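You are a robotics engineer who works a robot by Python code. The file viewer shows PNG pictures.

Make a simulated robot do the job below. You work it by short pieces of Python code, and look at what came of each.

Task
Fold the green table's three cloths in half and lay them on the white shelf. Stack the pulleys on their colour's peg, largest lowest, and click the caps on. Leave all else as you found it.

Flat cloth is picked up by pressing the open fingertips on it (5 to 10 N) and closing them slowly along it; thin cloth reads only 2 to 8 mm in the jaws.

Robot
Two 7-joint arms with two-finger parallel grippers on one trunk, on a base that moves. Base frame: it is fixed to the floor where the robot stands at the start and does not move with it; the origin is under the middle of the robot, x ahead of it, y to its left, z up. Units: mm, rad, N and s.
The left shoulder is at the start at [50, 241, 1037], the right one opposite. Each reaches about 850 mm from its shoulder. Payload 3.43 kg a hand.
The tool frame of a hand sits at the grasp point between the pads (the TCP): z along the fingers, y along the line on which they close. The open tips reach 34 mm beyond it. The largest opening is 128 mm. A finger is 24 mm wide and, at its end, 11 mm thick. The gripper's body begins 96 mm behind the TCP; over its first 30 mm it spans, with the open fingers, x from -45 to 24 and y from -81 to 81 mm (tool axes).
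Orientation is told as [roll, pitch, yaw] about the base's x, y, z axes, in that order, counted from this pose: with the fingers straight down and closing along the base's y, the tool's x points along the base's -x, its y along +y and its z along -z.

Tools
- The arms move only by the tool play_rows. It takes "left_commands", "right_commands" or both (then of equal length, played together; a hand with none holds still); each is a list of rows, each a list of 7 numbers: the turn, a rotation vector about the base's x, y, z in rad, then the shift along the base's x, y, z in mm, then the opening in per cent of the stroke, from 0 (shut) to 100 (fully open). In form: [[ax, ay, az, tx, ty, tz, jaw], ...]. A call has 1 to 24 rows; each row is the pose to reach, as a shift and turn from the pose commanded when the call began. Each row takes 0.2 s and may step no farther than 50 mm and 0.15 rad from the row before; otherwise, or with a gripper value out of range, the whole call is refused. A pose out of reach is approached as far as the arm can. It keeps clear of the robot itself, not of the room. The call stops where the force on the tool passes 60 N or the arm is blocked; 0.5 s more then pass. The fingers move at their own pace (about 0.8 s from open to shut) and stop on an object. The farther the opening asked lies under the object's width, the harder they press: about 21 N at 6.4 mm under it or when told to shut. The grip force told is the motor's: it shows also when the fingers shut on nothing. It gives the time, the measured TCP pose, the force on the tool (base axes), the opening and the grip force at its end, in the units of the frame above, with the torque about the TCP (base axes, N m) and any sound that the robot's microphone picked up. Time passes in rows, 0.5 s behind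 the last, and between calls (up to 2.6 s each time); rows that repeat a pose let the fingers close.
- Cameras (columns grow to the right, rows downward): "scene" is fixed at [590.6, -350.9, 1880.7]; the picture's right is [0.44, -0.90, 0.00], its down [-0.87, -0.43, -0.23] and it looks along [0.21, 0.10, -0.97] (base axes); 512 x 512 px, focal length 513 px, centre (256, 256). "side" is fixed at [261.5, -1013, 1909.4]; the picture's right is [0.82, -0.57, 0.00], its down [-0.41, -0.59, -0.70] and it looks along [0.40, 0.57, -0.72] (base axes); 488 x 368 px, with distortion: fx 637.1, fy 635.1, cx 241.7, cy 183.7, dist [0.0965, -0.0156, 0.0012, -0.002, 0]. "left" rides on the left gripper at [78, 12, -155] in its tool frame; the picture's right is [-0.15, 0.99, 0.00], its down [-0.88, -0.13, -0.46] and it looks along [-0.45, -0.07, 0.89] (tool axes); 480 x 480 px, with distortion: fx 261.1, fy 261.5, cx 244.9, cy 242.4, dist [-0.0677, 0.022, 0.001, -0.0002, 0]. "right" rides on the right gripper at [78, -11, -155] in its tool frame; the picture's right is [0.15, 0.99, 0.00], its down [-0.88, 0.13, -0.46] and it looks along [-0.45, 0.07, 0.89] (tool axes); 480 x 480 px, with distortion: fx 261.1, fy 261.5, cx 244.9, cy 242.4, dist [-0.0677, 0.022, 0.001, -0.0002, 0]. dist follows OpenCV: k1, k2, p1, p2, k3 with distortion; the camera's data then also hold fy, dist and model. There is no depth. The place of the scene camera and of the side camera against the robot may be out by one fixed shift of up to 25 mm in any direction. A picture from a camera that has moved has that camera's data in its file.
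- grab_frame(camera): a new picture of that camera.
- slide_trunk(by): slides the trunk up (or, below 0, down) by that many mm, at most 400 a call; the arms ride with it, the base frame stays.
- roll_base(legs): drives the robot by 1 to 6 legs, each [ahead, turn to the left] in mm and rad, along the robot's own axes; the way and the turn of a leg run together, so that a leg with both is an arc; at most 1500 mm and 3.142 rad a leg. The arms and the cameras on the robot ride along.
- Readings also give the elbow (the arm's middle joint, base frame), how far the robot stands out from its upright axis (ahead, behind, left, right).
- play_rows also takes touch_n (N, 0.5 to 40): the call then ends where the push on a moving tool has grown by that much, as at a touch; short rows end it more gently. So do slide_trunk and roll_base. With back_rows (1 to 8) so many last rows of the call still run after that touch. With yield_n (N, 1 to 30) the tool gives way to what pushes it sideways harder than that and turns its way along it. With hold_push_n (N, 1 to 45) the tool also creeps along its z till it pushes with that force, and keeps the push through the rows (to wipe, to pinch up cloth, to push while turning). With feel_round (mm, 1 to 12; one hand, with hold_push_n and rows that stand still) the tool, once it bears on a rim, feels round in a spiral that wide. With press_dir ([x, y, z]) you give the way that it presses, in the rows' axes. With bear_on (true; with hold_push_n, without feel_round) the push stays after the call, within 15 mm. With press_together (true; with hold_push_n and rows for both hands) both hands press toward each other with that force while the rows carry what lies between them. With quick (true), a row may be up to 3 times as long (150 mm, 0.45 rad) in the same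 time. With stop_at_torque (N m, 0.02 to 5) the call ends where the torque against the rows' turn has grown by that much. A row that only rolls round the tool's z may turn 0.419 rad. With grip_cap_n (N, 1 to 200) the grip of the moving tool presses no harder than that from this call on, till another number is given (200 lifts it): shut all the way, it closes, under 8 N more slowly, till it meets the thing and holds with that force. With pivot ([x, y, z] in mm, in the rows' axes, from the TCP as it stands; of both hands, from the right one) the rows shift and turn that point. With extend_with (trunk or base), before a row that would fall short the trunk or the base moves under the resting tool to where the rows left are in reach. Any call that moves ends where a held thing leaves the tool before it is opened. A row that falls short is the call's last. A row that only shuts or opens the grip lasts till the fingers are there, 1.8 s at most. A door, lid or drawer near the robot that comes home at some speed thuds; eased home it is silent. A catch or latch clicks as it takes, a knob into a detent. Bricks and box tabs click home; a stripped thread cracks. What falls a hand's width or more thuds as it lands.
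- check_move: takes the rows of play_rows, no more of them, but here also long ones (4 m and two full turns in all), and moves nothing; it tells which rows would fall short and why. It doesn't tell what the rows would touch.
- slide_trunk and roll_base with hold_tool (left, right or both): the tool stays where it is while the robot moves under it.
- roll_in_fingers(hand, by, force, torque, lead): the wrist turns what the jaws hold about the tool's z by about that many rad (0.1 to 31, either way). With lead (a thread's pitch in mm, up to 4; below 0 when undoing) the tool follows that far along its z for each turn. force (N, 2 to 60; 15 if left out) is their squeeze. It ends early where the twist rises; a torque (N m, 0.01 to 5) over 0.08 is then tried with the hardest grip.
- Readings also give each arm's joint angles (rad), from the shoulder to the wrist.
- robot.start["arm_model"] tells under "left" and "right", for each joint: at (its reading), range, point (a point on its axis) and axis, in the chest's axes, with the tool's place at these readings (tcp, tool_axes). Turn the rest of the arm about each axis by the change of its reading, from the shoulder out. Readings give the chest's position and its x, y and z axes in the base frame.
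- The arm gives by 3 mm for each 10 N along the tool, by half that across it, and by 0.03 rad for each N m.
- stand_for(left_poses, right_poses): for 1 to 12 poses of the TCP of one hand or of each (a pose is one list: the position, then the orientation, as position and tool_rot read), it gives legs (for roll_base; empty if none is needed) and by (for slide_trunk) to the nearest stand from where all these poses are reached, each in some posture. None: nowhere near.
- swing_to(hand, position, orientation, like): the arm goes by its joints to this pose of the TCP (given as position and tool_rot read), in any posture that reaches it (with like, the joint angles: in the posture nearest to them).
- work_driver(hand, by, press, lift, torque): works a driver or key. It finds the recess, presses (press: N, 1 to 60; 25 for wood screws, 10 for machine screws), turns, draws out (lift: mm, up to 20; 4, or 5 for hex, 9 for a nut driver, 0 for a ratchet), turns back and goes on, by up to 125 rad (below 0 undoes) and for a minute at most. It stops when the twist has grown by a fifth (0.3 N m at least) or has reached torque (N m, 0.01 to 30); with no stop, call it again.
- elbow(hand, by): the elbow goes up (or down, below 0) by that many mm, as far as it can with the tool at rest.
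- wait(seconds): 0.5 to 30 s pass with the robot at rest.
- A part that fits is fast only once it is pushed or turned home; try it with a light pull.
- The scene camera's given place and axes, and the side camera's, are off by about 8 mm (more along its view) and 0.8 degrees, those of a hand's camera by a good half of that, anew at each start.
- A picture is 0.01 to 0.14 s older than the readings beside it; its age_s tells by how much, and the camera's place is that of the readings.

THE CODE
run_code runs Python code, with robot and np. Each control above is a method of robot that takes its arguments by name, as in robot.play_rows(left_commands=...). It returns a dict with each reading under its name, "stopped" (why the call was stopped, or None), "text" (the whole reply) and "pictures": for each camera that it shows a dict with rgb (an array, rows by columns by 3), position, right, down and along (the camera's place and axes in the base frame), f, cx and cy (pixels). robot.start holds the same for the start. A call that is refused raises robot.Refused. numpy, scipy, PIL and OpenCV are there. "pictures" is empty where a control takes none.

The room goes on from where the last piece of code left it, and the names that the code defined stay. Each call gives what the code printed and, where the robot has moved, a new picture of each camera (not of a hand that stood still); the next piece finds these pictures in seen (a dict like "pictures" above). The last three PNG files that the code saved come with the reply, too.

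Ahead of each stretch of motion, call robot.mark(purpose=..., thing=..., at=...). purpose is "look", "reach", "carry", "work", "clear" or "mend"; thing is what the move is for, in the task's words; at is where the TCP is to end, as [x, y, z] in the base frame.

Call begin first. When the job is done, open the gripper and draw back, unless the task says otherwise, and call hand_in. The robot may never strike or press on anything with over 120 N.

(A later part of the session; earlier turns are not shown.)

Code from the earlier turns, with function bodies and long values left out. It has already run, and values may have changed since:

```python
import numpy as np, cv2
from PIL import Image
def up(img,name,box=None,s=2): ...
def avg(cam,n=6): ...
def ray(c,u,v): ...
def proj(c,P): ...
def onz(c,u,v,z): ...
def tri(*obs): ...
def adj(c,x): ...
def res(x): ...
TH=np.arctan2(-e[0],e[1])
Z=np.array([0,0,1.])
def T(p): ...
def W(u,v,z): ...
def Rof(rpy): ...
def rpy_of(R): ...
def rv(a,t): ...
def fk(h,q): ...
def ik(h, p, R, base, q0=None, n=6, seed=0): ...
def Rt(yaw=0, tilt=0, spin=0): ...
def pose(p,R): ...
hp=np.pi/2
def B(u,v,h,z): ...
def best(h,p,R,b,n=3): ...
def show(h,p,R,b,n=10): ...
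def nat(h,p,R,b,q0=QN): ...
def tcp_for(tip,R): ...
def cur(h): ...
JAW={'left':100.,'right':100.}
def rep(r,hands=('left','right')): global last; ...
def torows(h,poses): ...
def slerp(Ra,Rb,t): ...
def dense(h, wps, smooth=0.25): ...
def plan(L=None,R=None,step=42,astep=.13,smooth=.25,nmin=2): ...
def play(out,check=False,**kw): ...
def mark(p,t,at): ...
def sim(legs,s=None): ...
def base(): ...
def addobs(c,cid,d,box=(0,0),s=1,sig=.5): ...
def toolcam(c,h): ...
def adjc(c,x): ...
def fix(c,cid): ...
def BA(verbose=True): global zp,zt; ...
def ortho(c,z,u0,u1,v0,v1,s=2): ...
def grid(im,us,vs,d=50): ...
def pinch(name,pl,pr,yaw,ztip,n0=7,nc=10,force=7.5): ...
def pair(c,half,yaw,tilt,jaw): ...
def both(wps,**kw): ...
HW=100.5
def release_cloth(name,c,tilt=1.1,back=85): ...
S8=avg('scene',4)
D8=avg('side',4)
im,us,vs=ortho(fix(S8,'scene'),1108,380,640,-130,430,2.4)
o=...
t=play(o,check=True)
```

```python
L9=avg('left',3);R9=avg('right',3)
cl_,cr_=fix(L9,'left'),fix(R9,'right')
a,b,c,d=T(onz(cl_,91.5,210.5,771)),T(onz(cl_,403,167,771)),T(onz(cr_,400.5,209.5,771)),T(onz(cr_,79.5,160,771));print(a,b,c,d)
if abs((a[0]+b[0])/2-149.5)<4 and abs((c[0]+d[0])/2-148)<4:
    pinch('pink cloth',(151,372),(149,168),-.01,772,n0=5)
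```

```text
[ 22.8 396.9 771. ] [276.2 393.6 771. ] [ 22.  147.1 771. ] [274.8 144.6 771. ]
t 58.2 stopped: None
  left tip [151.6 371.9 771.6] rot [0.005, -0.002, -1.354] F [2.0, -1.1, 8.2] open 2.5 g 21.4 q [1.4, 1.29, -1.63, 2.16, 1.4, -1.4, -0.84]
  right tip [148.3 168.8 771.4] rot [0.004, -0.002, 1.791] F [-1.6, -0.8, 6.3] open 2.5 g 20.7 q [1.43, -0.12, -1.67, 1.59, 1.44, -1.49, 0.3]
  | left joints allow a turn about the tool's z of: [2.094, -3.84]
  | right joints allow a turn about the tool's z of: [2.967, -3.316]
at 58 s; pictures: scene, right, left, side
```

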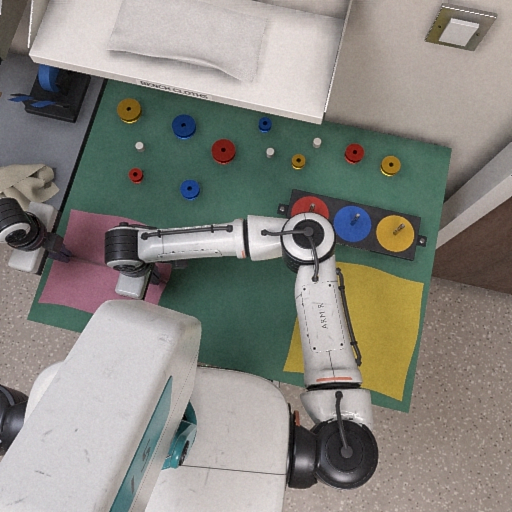

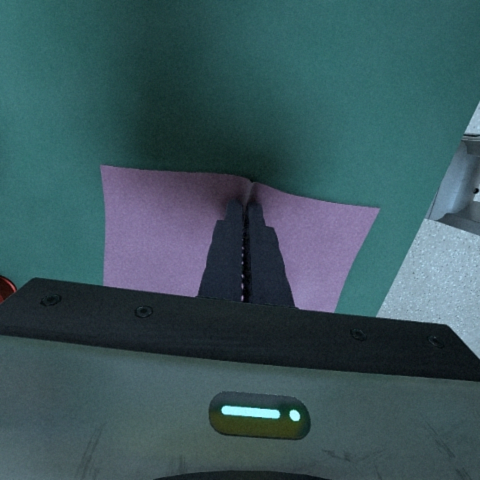

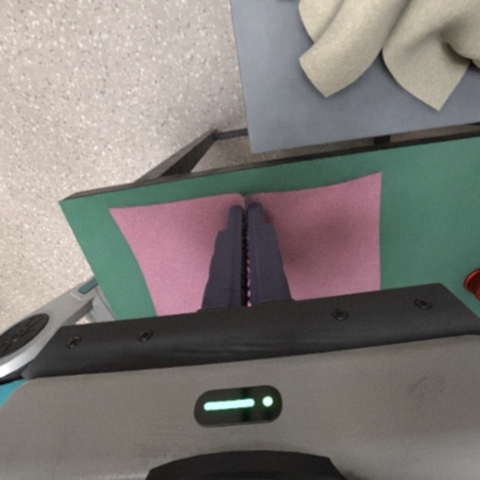

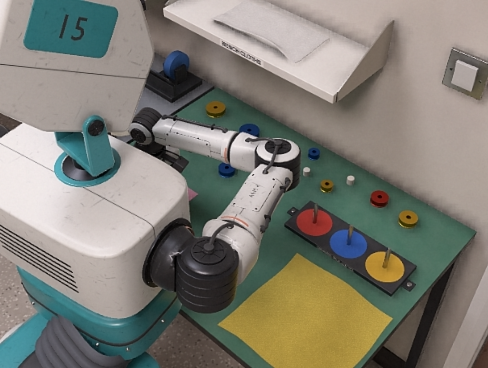

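```python
HW=101.
def lay_wps(vc,dz,tilt,du=0):
    return [((566+du,vc,1229+dz),HW,0,tilt,0),((579+du,vc,1213+dz),HW,0,tilt,0),((570+du,vc,1203+dz),HW,0,tilt,0),((544+du,vc,1186+dz),HW,0,tilt,0),((505+du,vc,1154+dz),HW,0,tilt,0),((469+du,vc,1124+dz),HW,0,tilt,0)]
for vc in(250,230,210):
  for tilt in(1.1,1.2):
    print(vc,tilt,nat('right',tcp_for(W(579,vc-HW,1216),Rt(0,tilt,hp)),Rt(0,tilt,hp),base()),nat('left',tcp_for(W(385,vc+HW,1136),Rt(0,tilt,-hp)),Rt(0,tilt,-hp),base()))
def carry_wps(c0,yaw0,vc,tilt):
    return [((c0[0],c0[1],850),HW,yaw0,0,0),((c0[0]+15,c0[1]+.05*(vc-c0[1]),940),HW,yaw0/2,.12,0),((290,(c0[1]+vc)/2,1075),HW,0,.5,0),((365,vc+.05*(c0[1]-vc),1237),HW,0,.8,0),((430,vc,1252),HW,0,.97,0),((530,vc,1244),HW,0,tilt,0)]
for vc in(250,235):
    o=both(carry_wps((150,270),-.01,vc,1.15)+lay_wps(vc,3,1.15),step=36);print(vc,play(o,check=True))
```

```text
250 1.1 (0, [2.06, -0.28, -1.69, 0.53, 1.12, -1.22, -0.54], [167.0, -80.0, 1248.0], [338.0, 149.0, 1338.0]) (0, [1.8, 1.18, -1.31, 2.12, 1.08, -1.18, -0.68], [-50.0, 552.0, 1148.0], [144.0, 351.0, 1258.0])
250 1.2 (0, [2.05, -0.2, -1.71, 0.75, 0.97, -1.22, -0.37], [179.0, -104.0, 1248.0], [327.0, 149.0, 1314.0]) (0, [1.75, 1.24, -1.32, 2.19, 0.94, -1.09, -0.6], [-64.0, 557.0, 1138.0], [133.0, 351.0, 1234.0])
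230 1.1 (0, [2.07, -0.18, -1.67, 0.7, 1.08, -1.25, -0.49], [179.0, -111.0, 1254.0], [338.0, 129.0, 1338.0]) (0, [1.81, 1.13, -1.31, 2.14, 1.05, -1.22, -0.62], [-36.0, 547.0, 1152.0], [144.0, 331.0, 1258.0])
230 1.2 (0, [2.04, -0.11, -1.65, 0.87, 0.91, -1.26, -0.35], [189.0, -130.0, 1247.0], [327.0, 129.0, 1314.0]) (0, [1.76, 1.18, -1.32, 2.21, 0.91, -1.14, -0.54], [-48.0, 552.0, 1142.0], [133.0, 331.0, 1234.0])
210 1.1 (0, [2.07, -0.09, -1.65, 0.82, 1.05, -1.27, -0.46], [187.0, -137.0, 1257.0], [338.0, 109.0, 1338.0]) (0, [1.82, 1.08, -1.32, 2.15, 1.03, -1.26, -0.57], [-21.0, 540.0, 1157.0], [144.0, 311.0, 1258.0])
210 1.2 (0, [2.05, -0.03, -1.67, 0.97, 0.92, -1.26, -0.33], [194.0, -153.0, 1253.0], [327.0, 109.0, 1314.0]) (0, [1.77, 1.13, -1.33, 2.23, 0.88, -1.19, -0.49], [-32.0, 546.0, 1146.0], [133.0, 311.0, 1234.0])
250 every row is in reach
235 every row is in reach
at 58 s; pictures: scene, side
```

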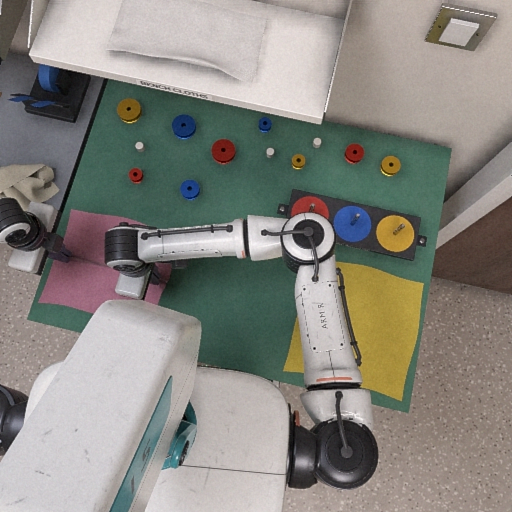

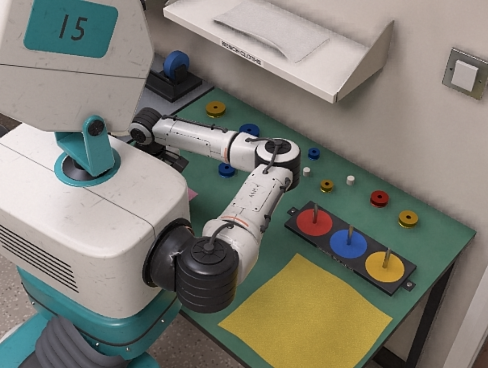

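```python
mark('work','pink cloth',W(165,371,975))
w=carry_wps((150,270.3),-.015,248,1.15)
o=both(w,step=36);print(len(o['left']))
k=[i for i,a in enumerate(o['left']) if a[0][2]>985][0]
mark('carry','pink cloth',W(500,349,1258))
play(o)
R10=avg('right',3);L10=avg('left',3);D10=avg('side',3)
up(R10['rgb'],'a.png',box=(150,50,480,340),s=3);up(L10['rgb'],'b.png',box=(0,50,330,340),s=3)
```

```text
20
t 62.7 stopped: None
  left tip [ 529.8  349.5 1241.2] rot [1.145, -0.003, -1.346] F [0.4, -0.4, 2.3] open 2.5 g 21.1 q [1.88, 0.72, -1.25, 1.37, 1.13, -1.13, -1.02]
  right tip [ 530.8  146.6 1241. ] rot [-1.15, -0.002, 1.798] F [-0.3, 0.1, -0.9] open 2.5 g 20.7 q [2.15, -0.15, -1.66, 0.89, 1.06, -1.35, -0.35]
  | left joints allow a turn about the tool's z of: [2.094, -5.061]
  | right joints allow a turn about the tool's z of: [3.665, -2.618]
at 63 s; pictures: scene, right, left, side, a.png, b.png
```

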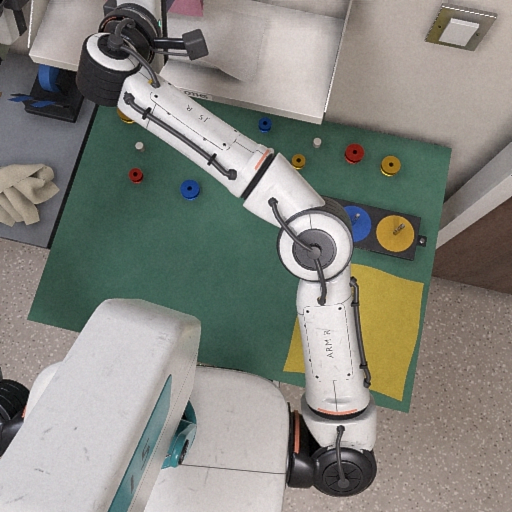

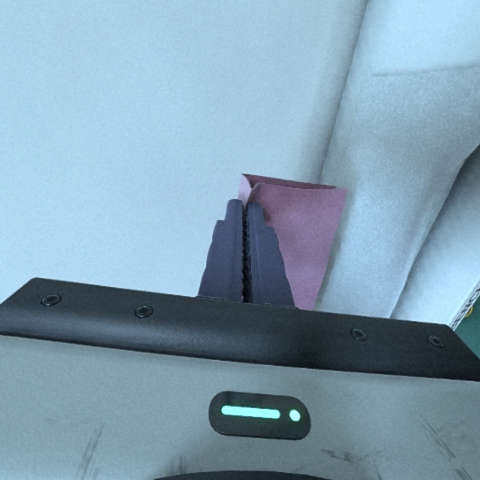

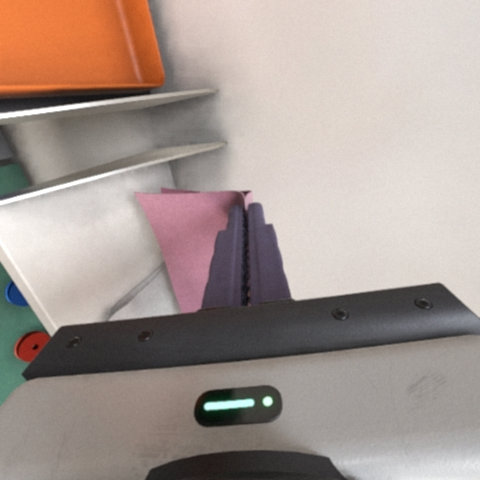

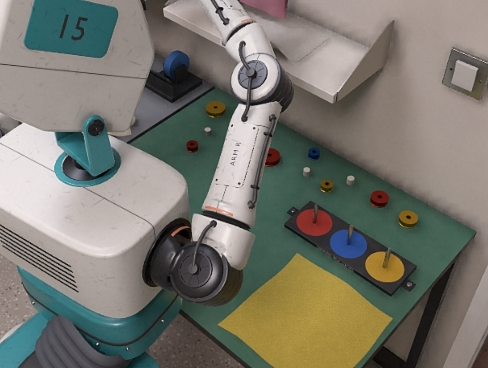

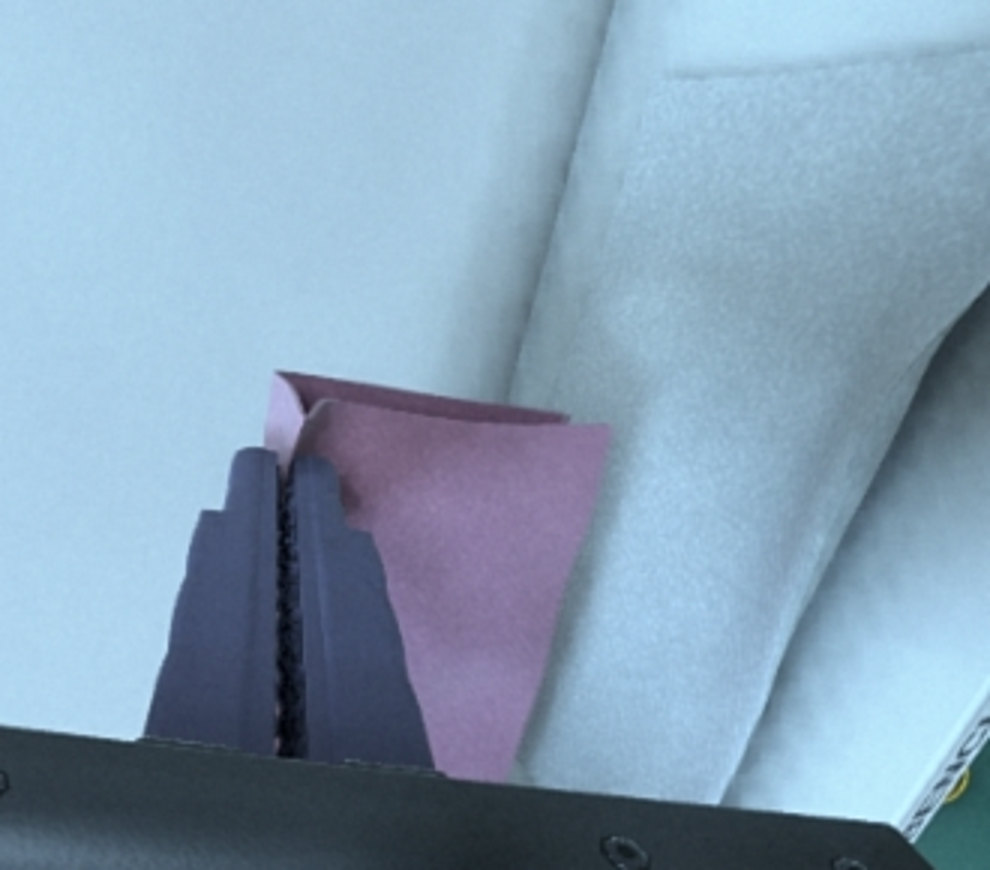

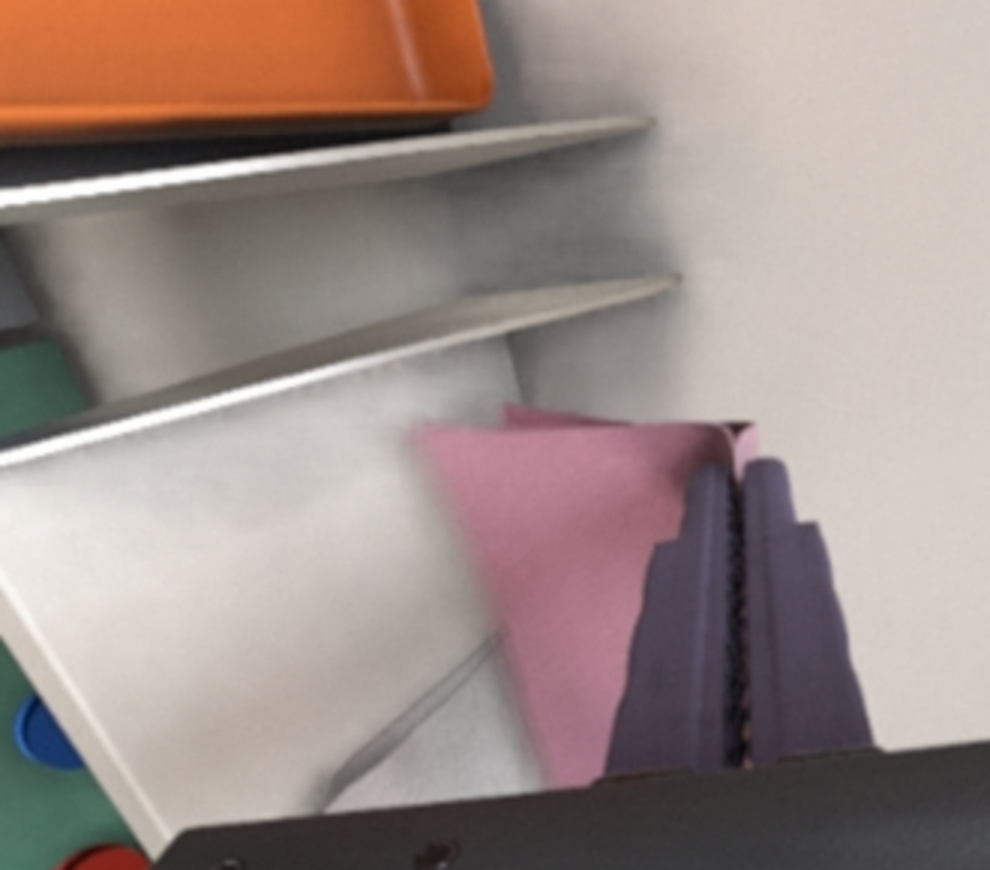

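```python
mark('carry','pink cloth',W(438,349,1143))
w=lay_wps(248,3,1.15,du=-1);w[-1]=((467,248,1130),HW,0,1.15,0)
o=both(w,step=18);t=play(o,check=True);print(t)
if t.startswith('every row'): play(o)
R11=avg('right',3);L11=avg('left',3);D11=avg('side',3)
up(R11['rgb'],'a.png',box=(150,50,400,340),s=3.5);up(L11['rgb'],'b.png',box=(100,50,350,340),s=3.5);up(D11['rgb'],'c.png',box=(160,0,410,130),s=5)
```

```text
every row is in reach
t 66.2 stopped: None
  left tip [ 465.9  349.6 1129.3] rot [1.152, -0.002, -1.337] F [2.8, 1.9, 1.8] open 2.5 g 20.9 q [1.68, 1.01, -1.29, 1.87, 0.93, -1.06, -0.72]
  right tip [ 466.4  146.8 1129.9] rot [-1.155, 0.003, 1.796] F [1.3, 2.2, -0.8] open 2.3 g 21.1 q [2.08, -0.05, -1.74, 1.42, 0.94, -1.5, 0.07]
  | left joints allow a turn about the tool's z of: [2.443, -5.061]
  | right joints allow a turn about the tool's z of: [3.665, -3.142]
at 66 s; pictures: scene, right, left, side, a.png, b.png, c.png
```

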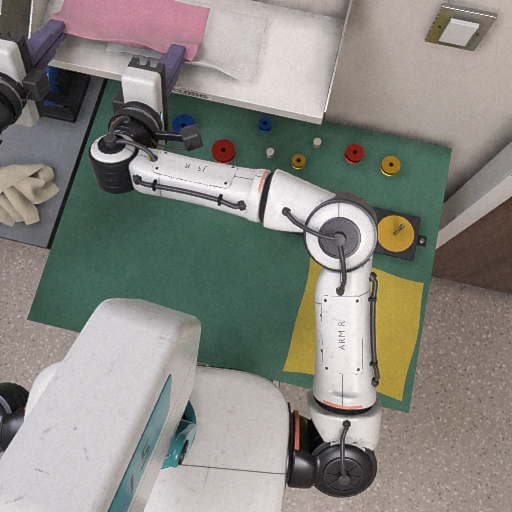

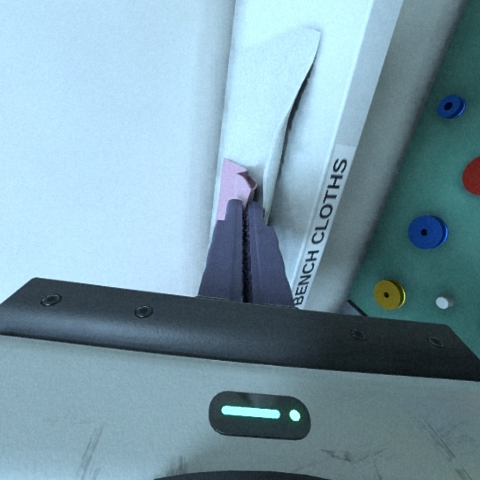

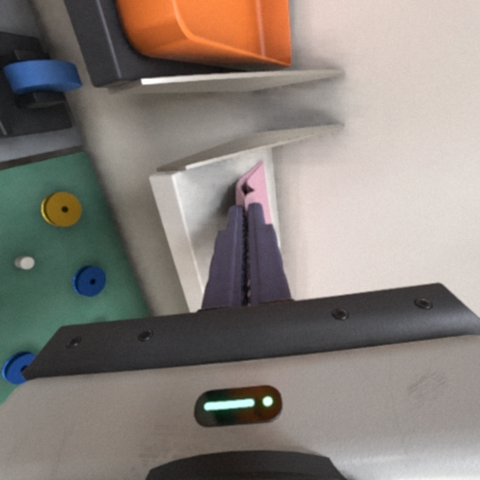

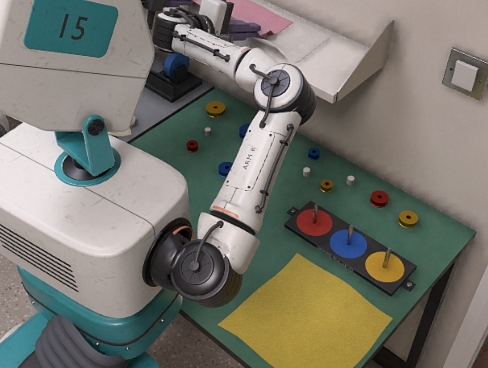

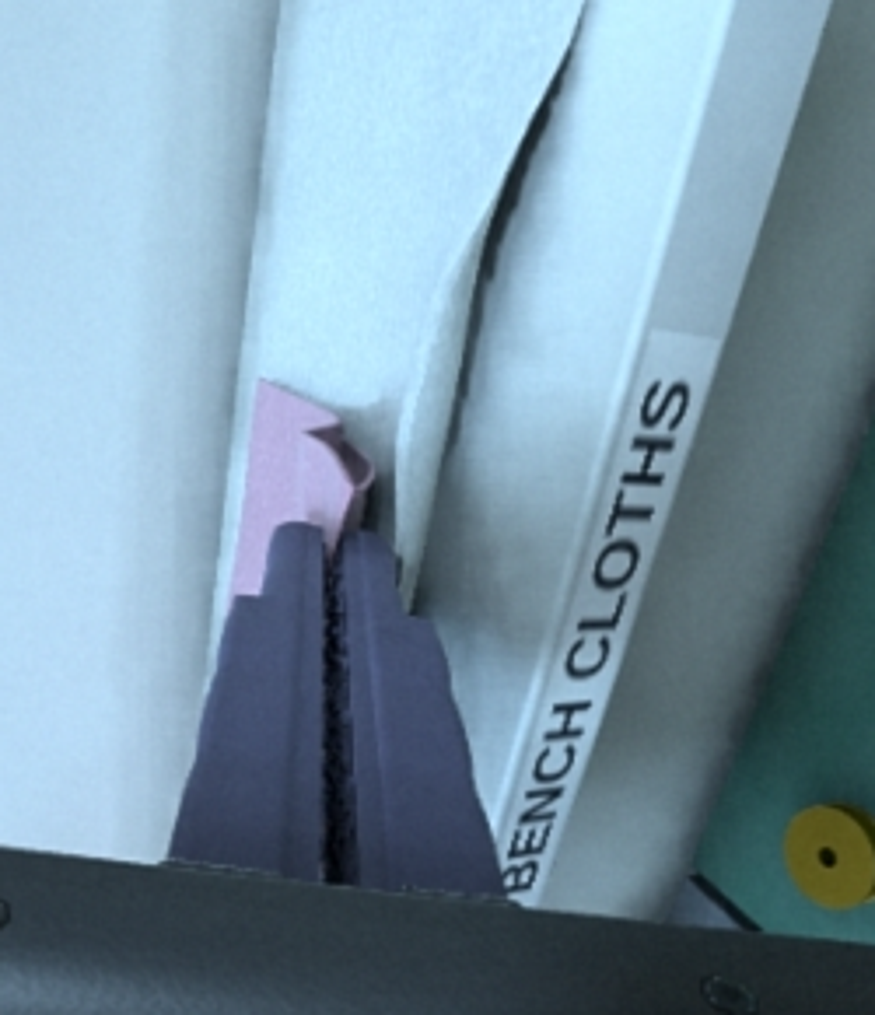

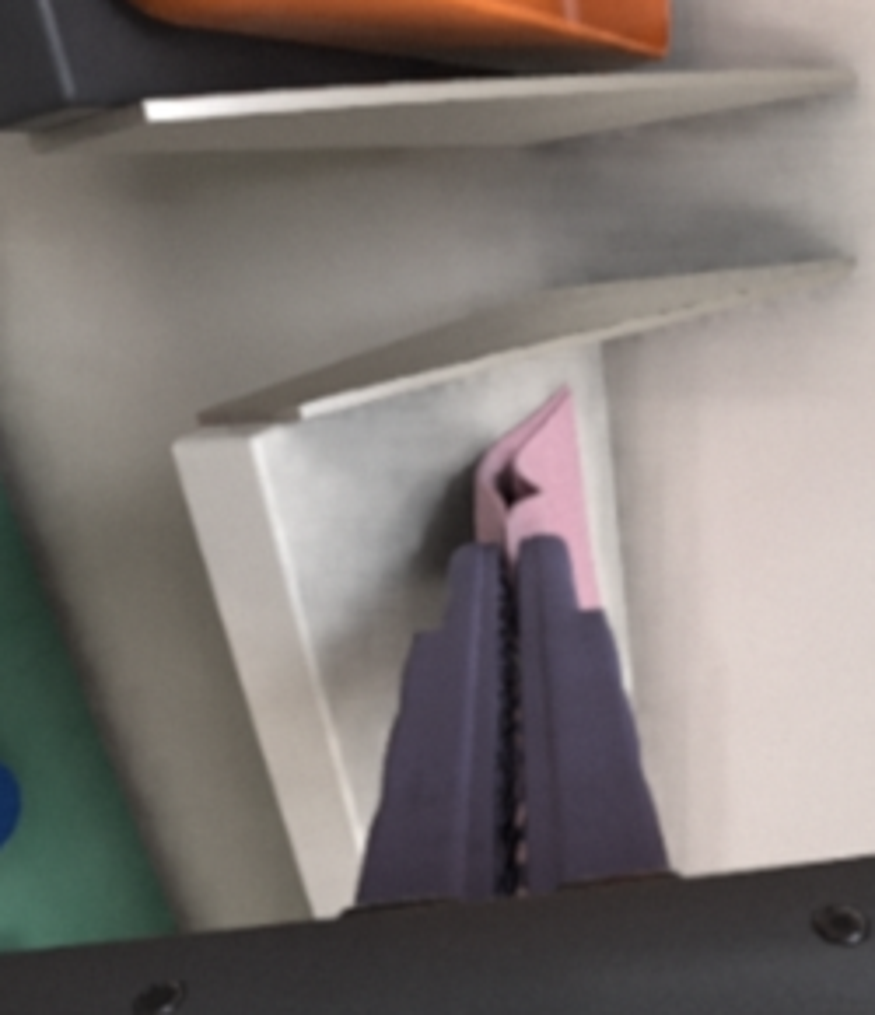

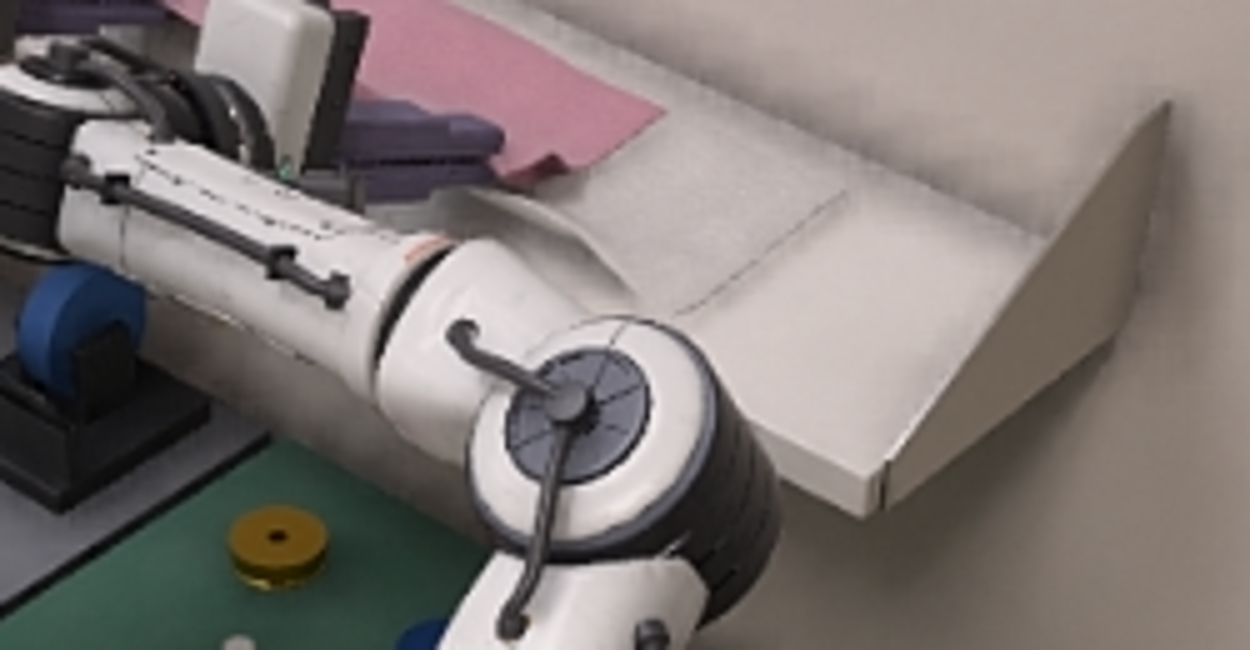

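```python
def release_cloth(name,c,tilt=1.1,back=85,lift=5):
    mark('clear',name,W(c[0]-back-30,c[1]+HW,c[2]+25))
    o={'left':[],'right':[]}
    seq=[(0,lift*.5,12),(0,lift*.9,12),(0,lift,12),(0,lift,12),(-6,lift,12),(-16,lift+1,12),(-30,lift+2,12),(-48,lift+4,14),(-68,lift+6,20),(-back,lift+7,26)]
    for du,dz,j in seq:
        for h,(tp,R,jj) in zip(('left','right'),pair((c[0]+du,c[1],c[2]+dz),HW,0,tilt,j)): o[h].append((tcp_for(tp,R),R,jj))
    return play(o)
release_cloth('pink cloth',(466.5,248,1129.6),1.15,lift=8)
S12=avg('scene',4);D12=avg('side',4);R12=avg('right',3);L12=avg('left',3)
im,us,vs=ortho(fix(S12,'scene'),1108,380,640,-130,430,2.4);Image.fromarray(grid(im,us,vs)).save('a.png');up(D12['rgb'],'c.png',box=(160,0,410,130),s=5)
```

```text
t 68.6 stopped: None
  left tip [ 381.8  348.7 1145.1] rot [1.148, 0.005, -1.346] F [2.3, 0.3, 2.9] open 33.5 g 0.0 q [1.72, 1.19, -1.21, 2.15, 1.04, -1.18, -0.68]
  right tip [ 381.6  146.8 1144.5] rot [-1.15, -0.005, 1.801] F [2.0, 1.1, -1.0] open 33.3 g 0.1 q [2.16, -0.05, -1.65, 1.63, 1.03, -1.69, 0.2]
  | left joints allow a turn about the tool's z of: [2.443, -4.712]
  | right joints allow a turn about the tool's z of: [3.142, -3.316]
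at 69 s; pictures: scene, right, left, side, a.png, c.png
```

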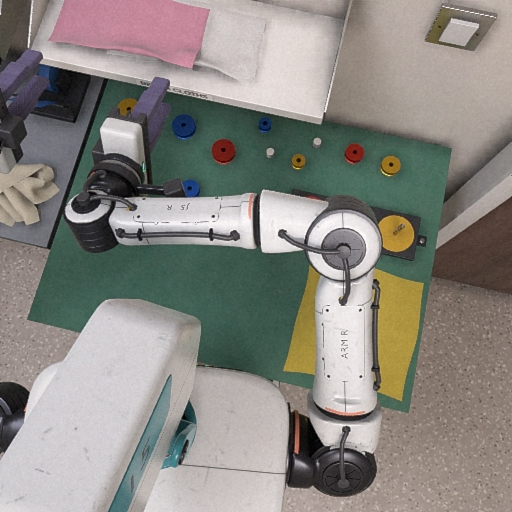

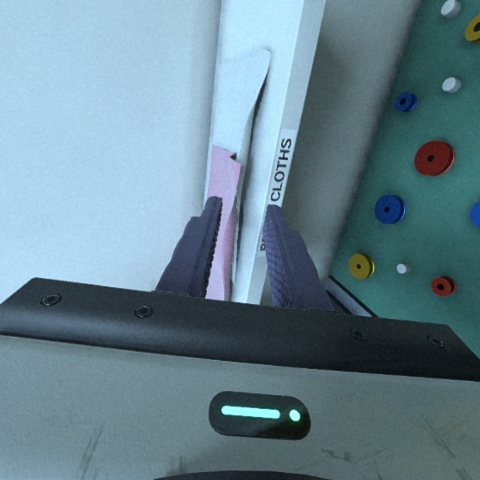

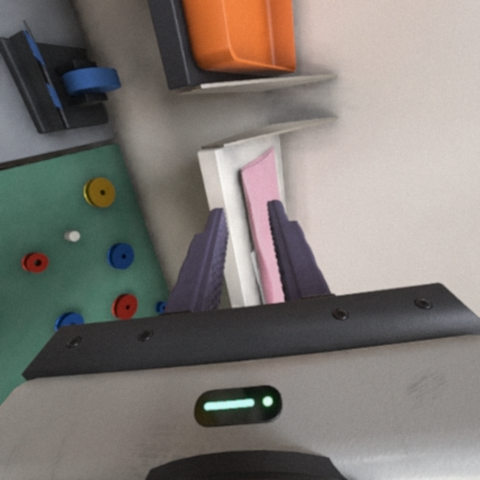

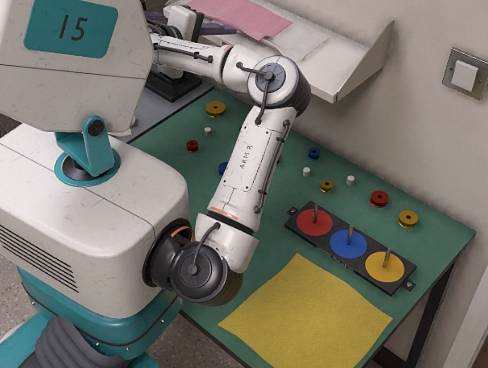

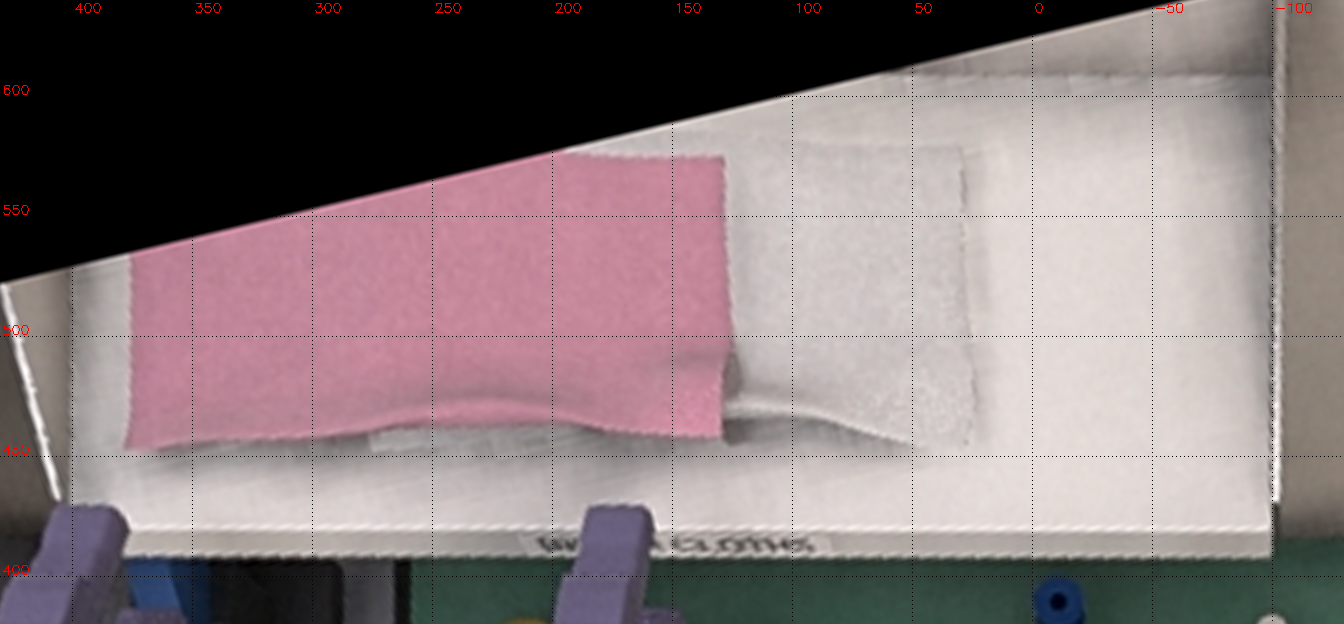

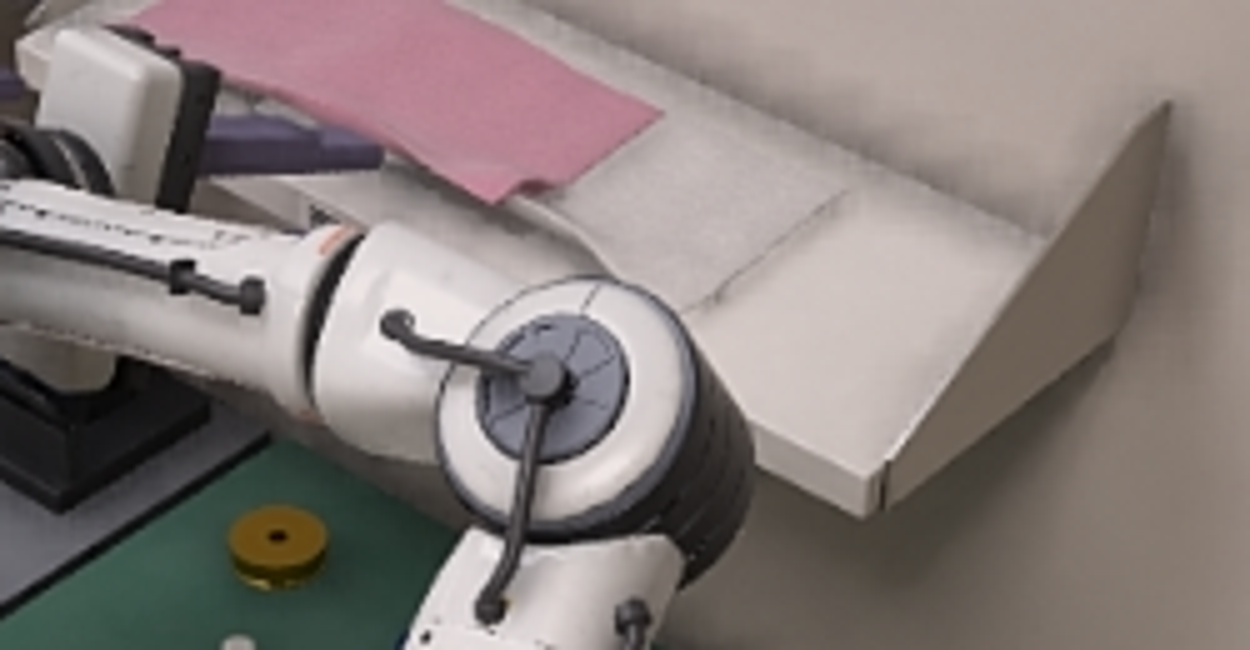

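```python
b0=base();hd=-.16;b1=(b0[0],b0[1],TH+hd,b0[3]);dh=b1[2]-b0[2]
for nm,h,tip,R in[('pinch','left',W(149,-172,772),Rt(-.02,0,-hp)),('pinch','right',W(146,-376,772),Rt(-.02,0,hp)),('hi','right',W(579,-53,1216),Rt(0,1.15,hp)),('hi','left',W(579,149,1216),Rt(0,1.15,-hp)),('lo','left',W(382,149,1146),Rt(0,1.15,-hp)),('mid','left',W(365,140,1237),Rt(0,.8,-hp))]:
    print(nm,h,nat(h,tcp_for(tip,R),R,b1))
C=np.array([b0[0],b0[1],0]);pre=T(C+rv(Z,-dh)@(W(147.5,-274,0)-C));print(pre,dh)
o=both([((300,110,1040),101,.08,.62,39),((pre[0],pre[1],890),102,-.02-dh,0,39)],step=44)
t=play(o,check=True);print(len(o['left']),t)
if t.startswith('every row'):
    mark('reach','yellow cloth',W(149.4,-172,810))
    play(o);rep(robot.roll_base(legs=[[0,float(dh)]]));print(base()[2]-TH)
    o=both([((147.5,-274,776),102,-.02,0,39)],step=35);t=play(o,check=True);print(t)
    R13=avg('right',3);L13=avg('left',3)
    if t.startswith('every row'): play(o)
```

```text
pinch left (0, [1.42, -0.18, -1.65, 1.51, 1.42, -1.51, 0.26], [213.0, 121.0, 1063.0], [149.0, -172.0, 1042.0])
pinch right (0, [1.45, 1.32, -1.68, 2.12, 1.43, -1.4, -0.89], [-99.0, -541.0, 1097.0], [146.0, -376.0, 1042.0])
hi right (0, [2.02, 0.01, -1.57, 0.99, 1.04, -1.08, -0.57], [132.0, -262.0, 1246.0], [333.0, -53.0, 1326.0])
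hi left (0, [1.85, 0.67, -1.27, 1.54, 0.81, -1.4, -0.62], [199.0, 379.0, 1185.0], [333.0, 149.0, 1326.0])
lo left (0, [1.95, 0.91, -1.35, 2.37, 0.95, -1.75, -0.12], [154.0, 442.0, 1191.0], [136.0, 149.0, 1256.0])
mid left (0, [2.23, 0.71, -1.27, 1.81, 1.46, -1.9, -0.39], [150.0, 395.0, 1267.0], [171.0, 140.0, 1425.0])
[ 217.6 -172.5    0. ] -0.296601830327739
13 every row is in reach
t 71.7 stopped: None
  left tip [189.5 -74.2 889.4] rot [-0.002, 0.004, -1.065] F [0.5, 0.7, 2.3] open 50.4 g 0.0 q [1.66, -0.18, -1.5, 1.52, 1.66, -1.64, 0.27]
  right tip [ 245.1 -269.9  890.3] rot [-0.002, 0.002, 2.072] F [-1.5, 0.1, 0.3] open 50.2 g 0.2 q [1.74, 1.33, -1.58, 2.15, 1.69, -1.68, -0.88]
  | left joints allow a turn about the tool's z of: [3.142, -2.793]
  | right joints allow a turn about the tool's z of: [3.84, -2.094]
t 73.1 stopped: None
  left tip [ 152.  -169.4  890.3] rot [0.0, 0.002, -1.354] F [0.5, -0.2, 2.7] open 50.4 g 0.0 q [1.66, -0.18, -1.5, 1.52, 1.66, -1.64, 0.26]
  right tip [ 149.6 -372.7  890.5] rot [-0.002, 0.002, 1.782] F [-1.6, 0.3, -0.4] open 50.2 g 0.1 q [1.74, 1.33, -1.58, 2.15, 1.68, -1.68, -0.88]
-0.15039816967226094
every row is in reach
t 74.5 stopped: None
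  left tip [ 149.1 -172.3  776. ] rot [-0.002, 0.004, -1.365] F [0.9, 0.2, 2.2] open 50.4 g 0.1 q [1.48, -0.19, -1.69, 1.5, 1.48, -1.46, 0.26]
  right tip [ 145.2 -376.1  775.7] rot [-0.002, 0.003, 1.78] F [-1.3, 0.0, -0.4] open 50.2 g 0.1 q [1.48, 1.34, -1.7, 2.15, 1.43, -1.4, -0.88]
  | left joints allow a turn about the tool's z of: [3.142, -2.793]
  | right joints allow a turn about the tool's z of: [3.84, -2.094]
at 75 s; pictures: scene, right, left, side
```

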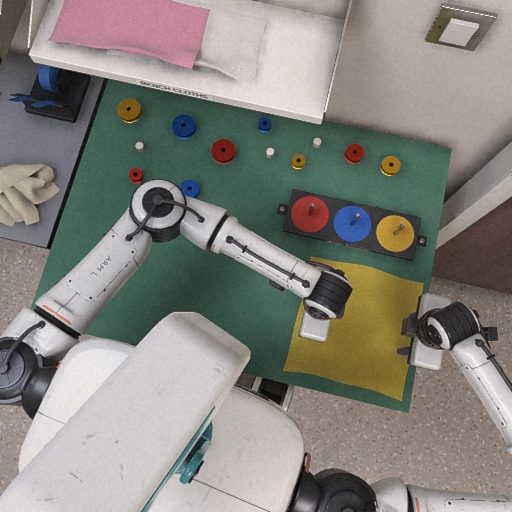

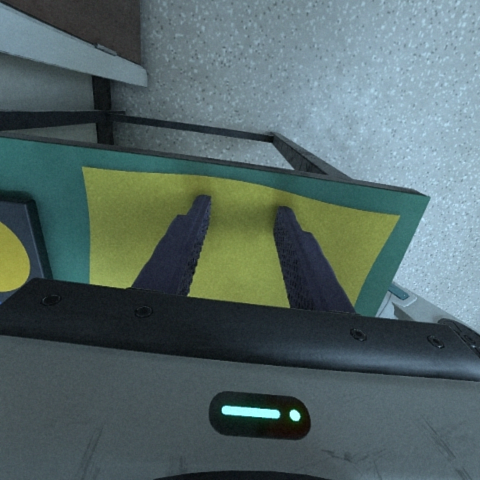

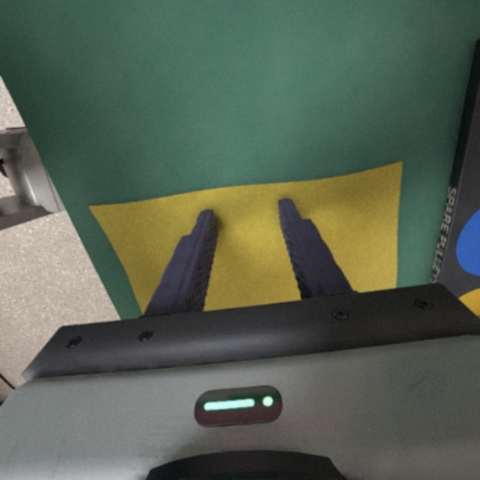

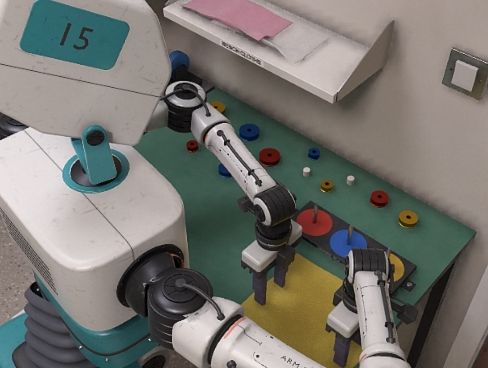

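```python
L14=avg('left',3);R14=avg('right',3)
cl_,cr_=fix(L14,'left'),fix(R14,'right')
a,b,c,d=T(onz(cl_,88,206,771)),T(onz(cl_,402.5,160.5,771)),T(onz(cr_,401,215.5,771)),T(onz(cr_,82,166.5,771));print(a,b,c,d)
if abs((a[0]+b[0])/2-148.5)<4 and abs((c[0]+d[0])/2-144.5)<4:
    pinch('yellow cloth',(149,-172),(145,-376),-.02,772,n0=5)
    HW=101.3
    o=both(carry_wps((147.5,-274),-.02,50,1.15)+lay_wps(50,3,1.15),step=36);print(play(o,check=True))
```

```text
[  20.4 -141.9  771. ] [ 274.1 -146.9  771. ] [  16.  -391.6  771. ] [ 270.2 -396.2  771. ]
t 77.7 stopped: stopped in row 8 (right hand): the held thing left the tool; the commanded pose is now the measured one
  left tip [ 148.5 -172.   772. ] rot [0.0, 0.002, -1.365] F [0.0, -0.7, 1.9] open 32.9 g 0.1 q [1.47, -0.19, -1.7, 1.5, 1.48, -1.46, 0.26]
  right tip [ 145.3 -376.2  771.7] rot [0.002, 0.002, 1.78] F [-1.2, -0.1, 1.9] open 32.6 g 0.8 q [1.47, 1.33, -1.7, 2.14, 1.42, -1.39, -0.88]
  | left joints allow a turn about the tool's z of: [3.142, -2.793]
  | right joints allow a turn about the tool's z of: [3.84, -2.094]
  | stopped in row 8 (right hand): the held thing left the tool; the commanded pose is now the measured one
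every row is in reach
at 78 s; pictures: scene, right, left, side
```

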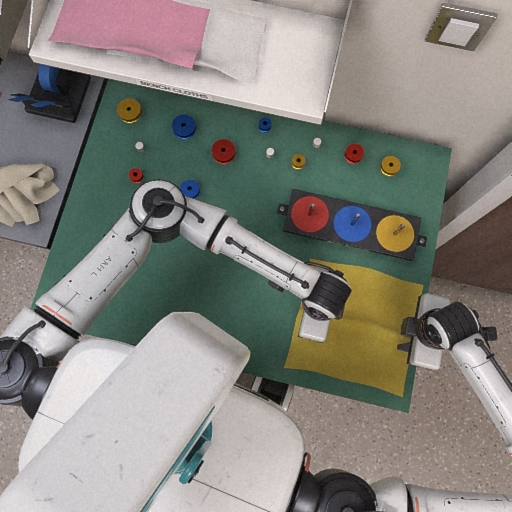

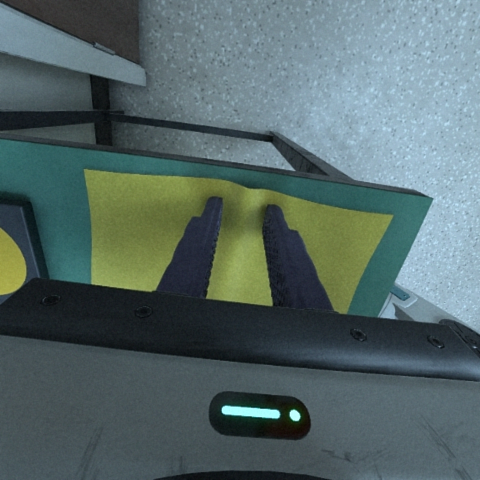

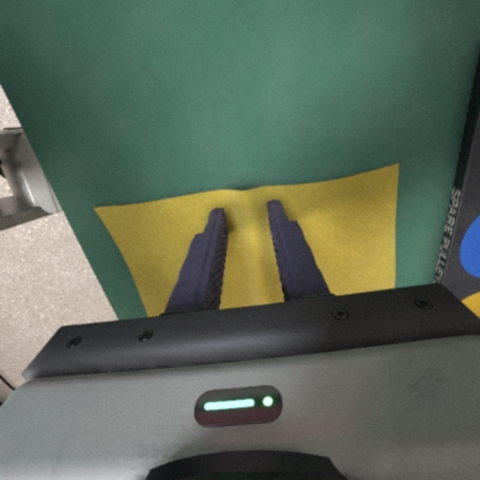

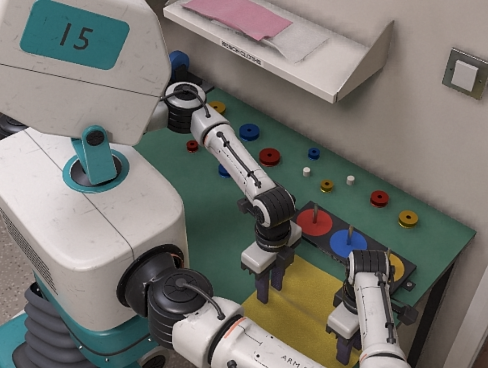

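```python
JAW['left']=JAW['right']=25.6
pinch('yellow cloth',(149,-172),(145,-376),-.02,772,n0=5,nc=7)
```

```text
t 85.5 stopped: stopped in row 8 (right hand): the held thing left the tool; the commanded pose is now the measured one
  left tip [ 148.5 -172.   772. ] rot [0.0, 0.002, -1.363] F [0.5, -1.8, 0.8] open 17.3 g 0.2 q [1.47, -0.19, -1.7, 1.5, 1.48, -1.46, 0.26]
  right tip [ 144.8 -375.9  771.9] rot [0.0, 0.005, 1.78] F [-0.6, -0.1, 0.3] open 16.4 g 0.0 q [1.46, 1.33, -1.7, 2.14, 1.42, -1.39, -0.87]
  | left joints allow a turn about the tool's z of: [3.142, -2.793]
  | right joints allow a turn about the tool's z of: [3.84, -2.094]
  | stopped in row 8 (right hand): the held thing left the tool; the commanded pose is now the measured one
at 86 s; pictures: scene, right, left, side
```

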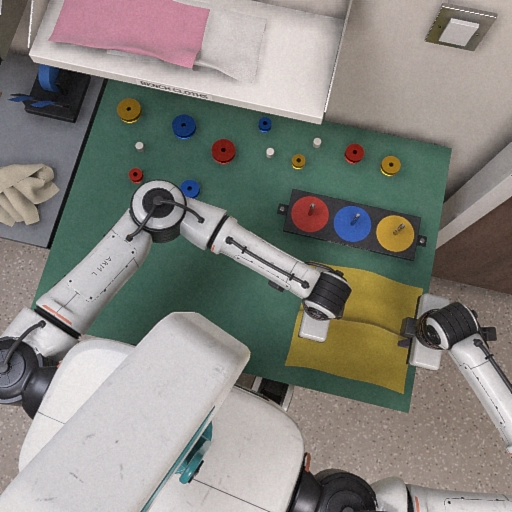

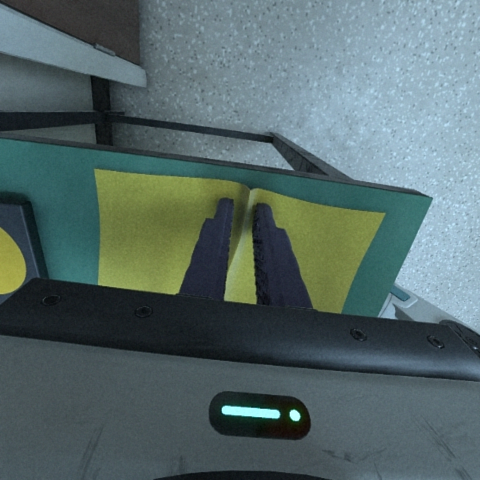

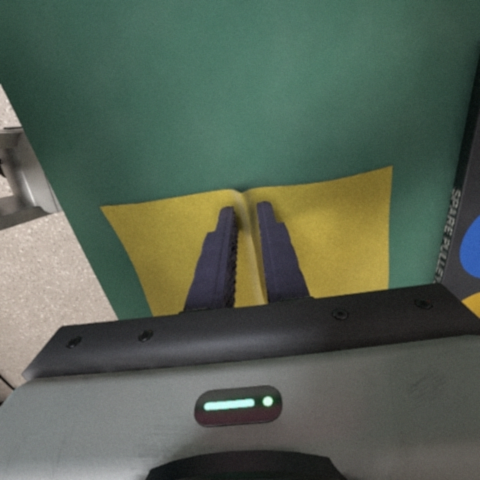

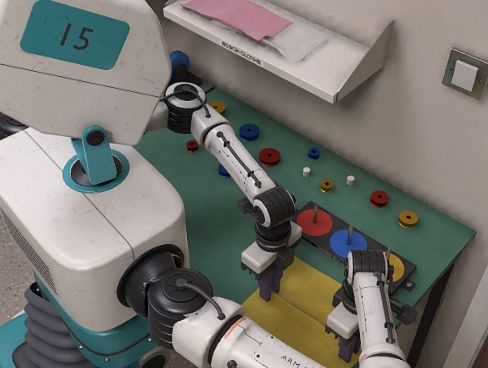

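```python
mark('work','yellow cloth',W(148.5,-172,805))
o={h:[(cur(h)[0]-Z*1.2,cur(h)[1],j) for j in(9,4,0,0,0)] for h in('left','right')}
play(o)
L15=avg('left',3);R15=avg('right',3)
up(R15['rgb'],'a.png',box=(60,130,420,330),s=3.5);up(L15['rgb'],'b.png',box=(60,130,420,330),s=3.5)
```

```text
t 91.8 stopped: None
  left tip [ 148.3 -172.2  771.6] rot [0.002, 0.0, -1.363] F [0.3, -1.3, 4.9] open 2.7 g 10.0 q [1.46, -0.19, -1.7, 1.5, 1.47, -1.46, 0.26]
  right tip [ 145.  -375.9  771.4] rot [0.0, 0.007, 1.778] F [-1.1, 0.1, 4.1] open 2.5 g 20.9 q [1.46, 1.33, -1.7, 2.14, 1.41, -1.39, -0.87]
  | left joints allow a turn about the tool's z of: [3.142, -2.793]
  | right joints allow a turn about the tool's z of: [3.84, -2.094]
at 92 s; pictures: scene, right, left, side, a.png, b.png
```

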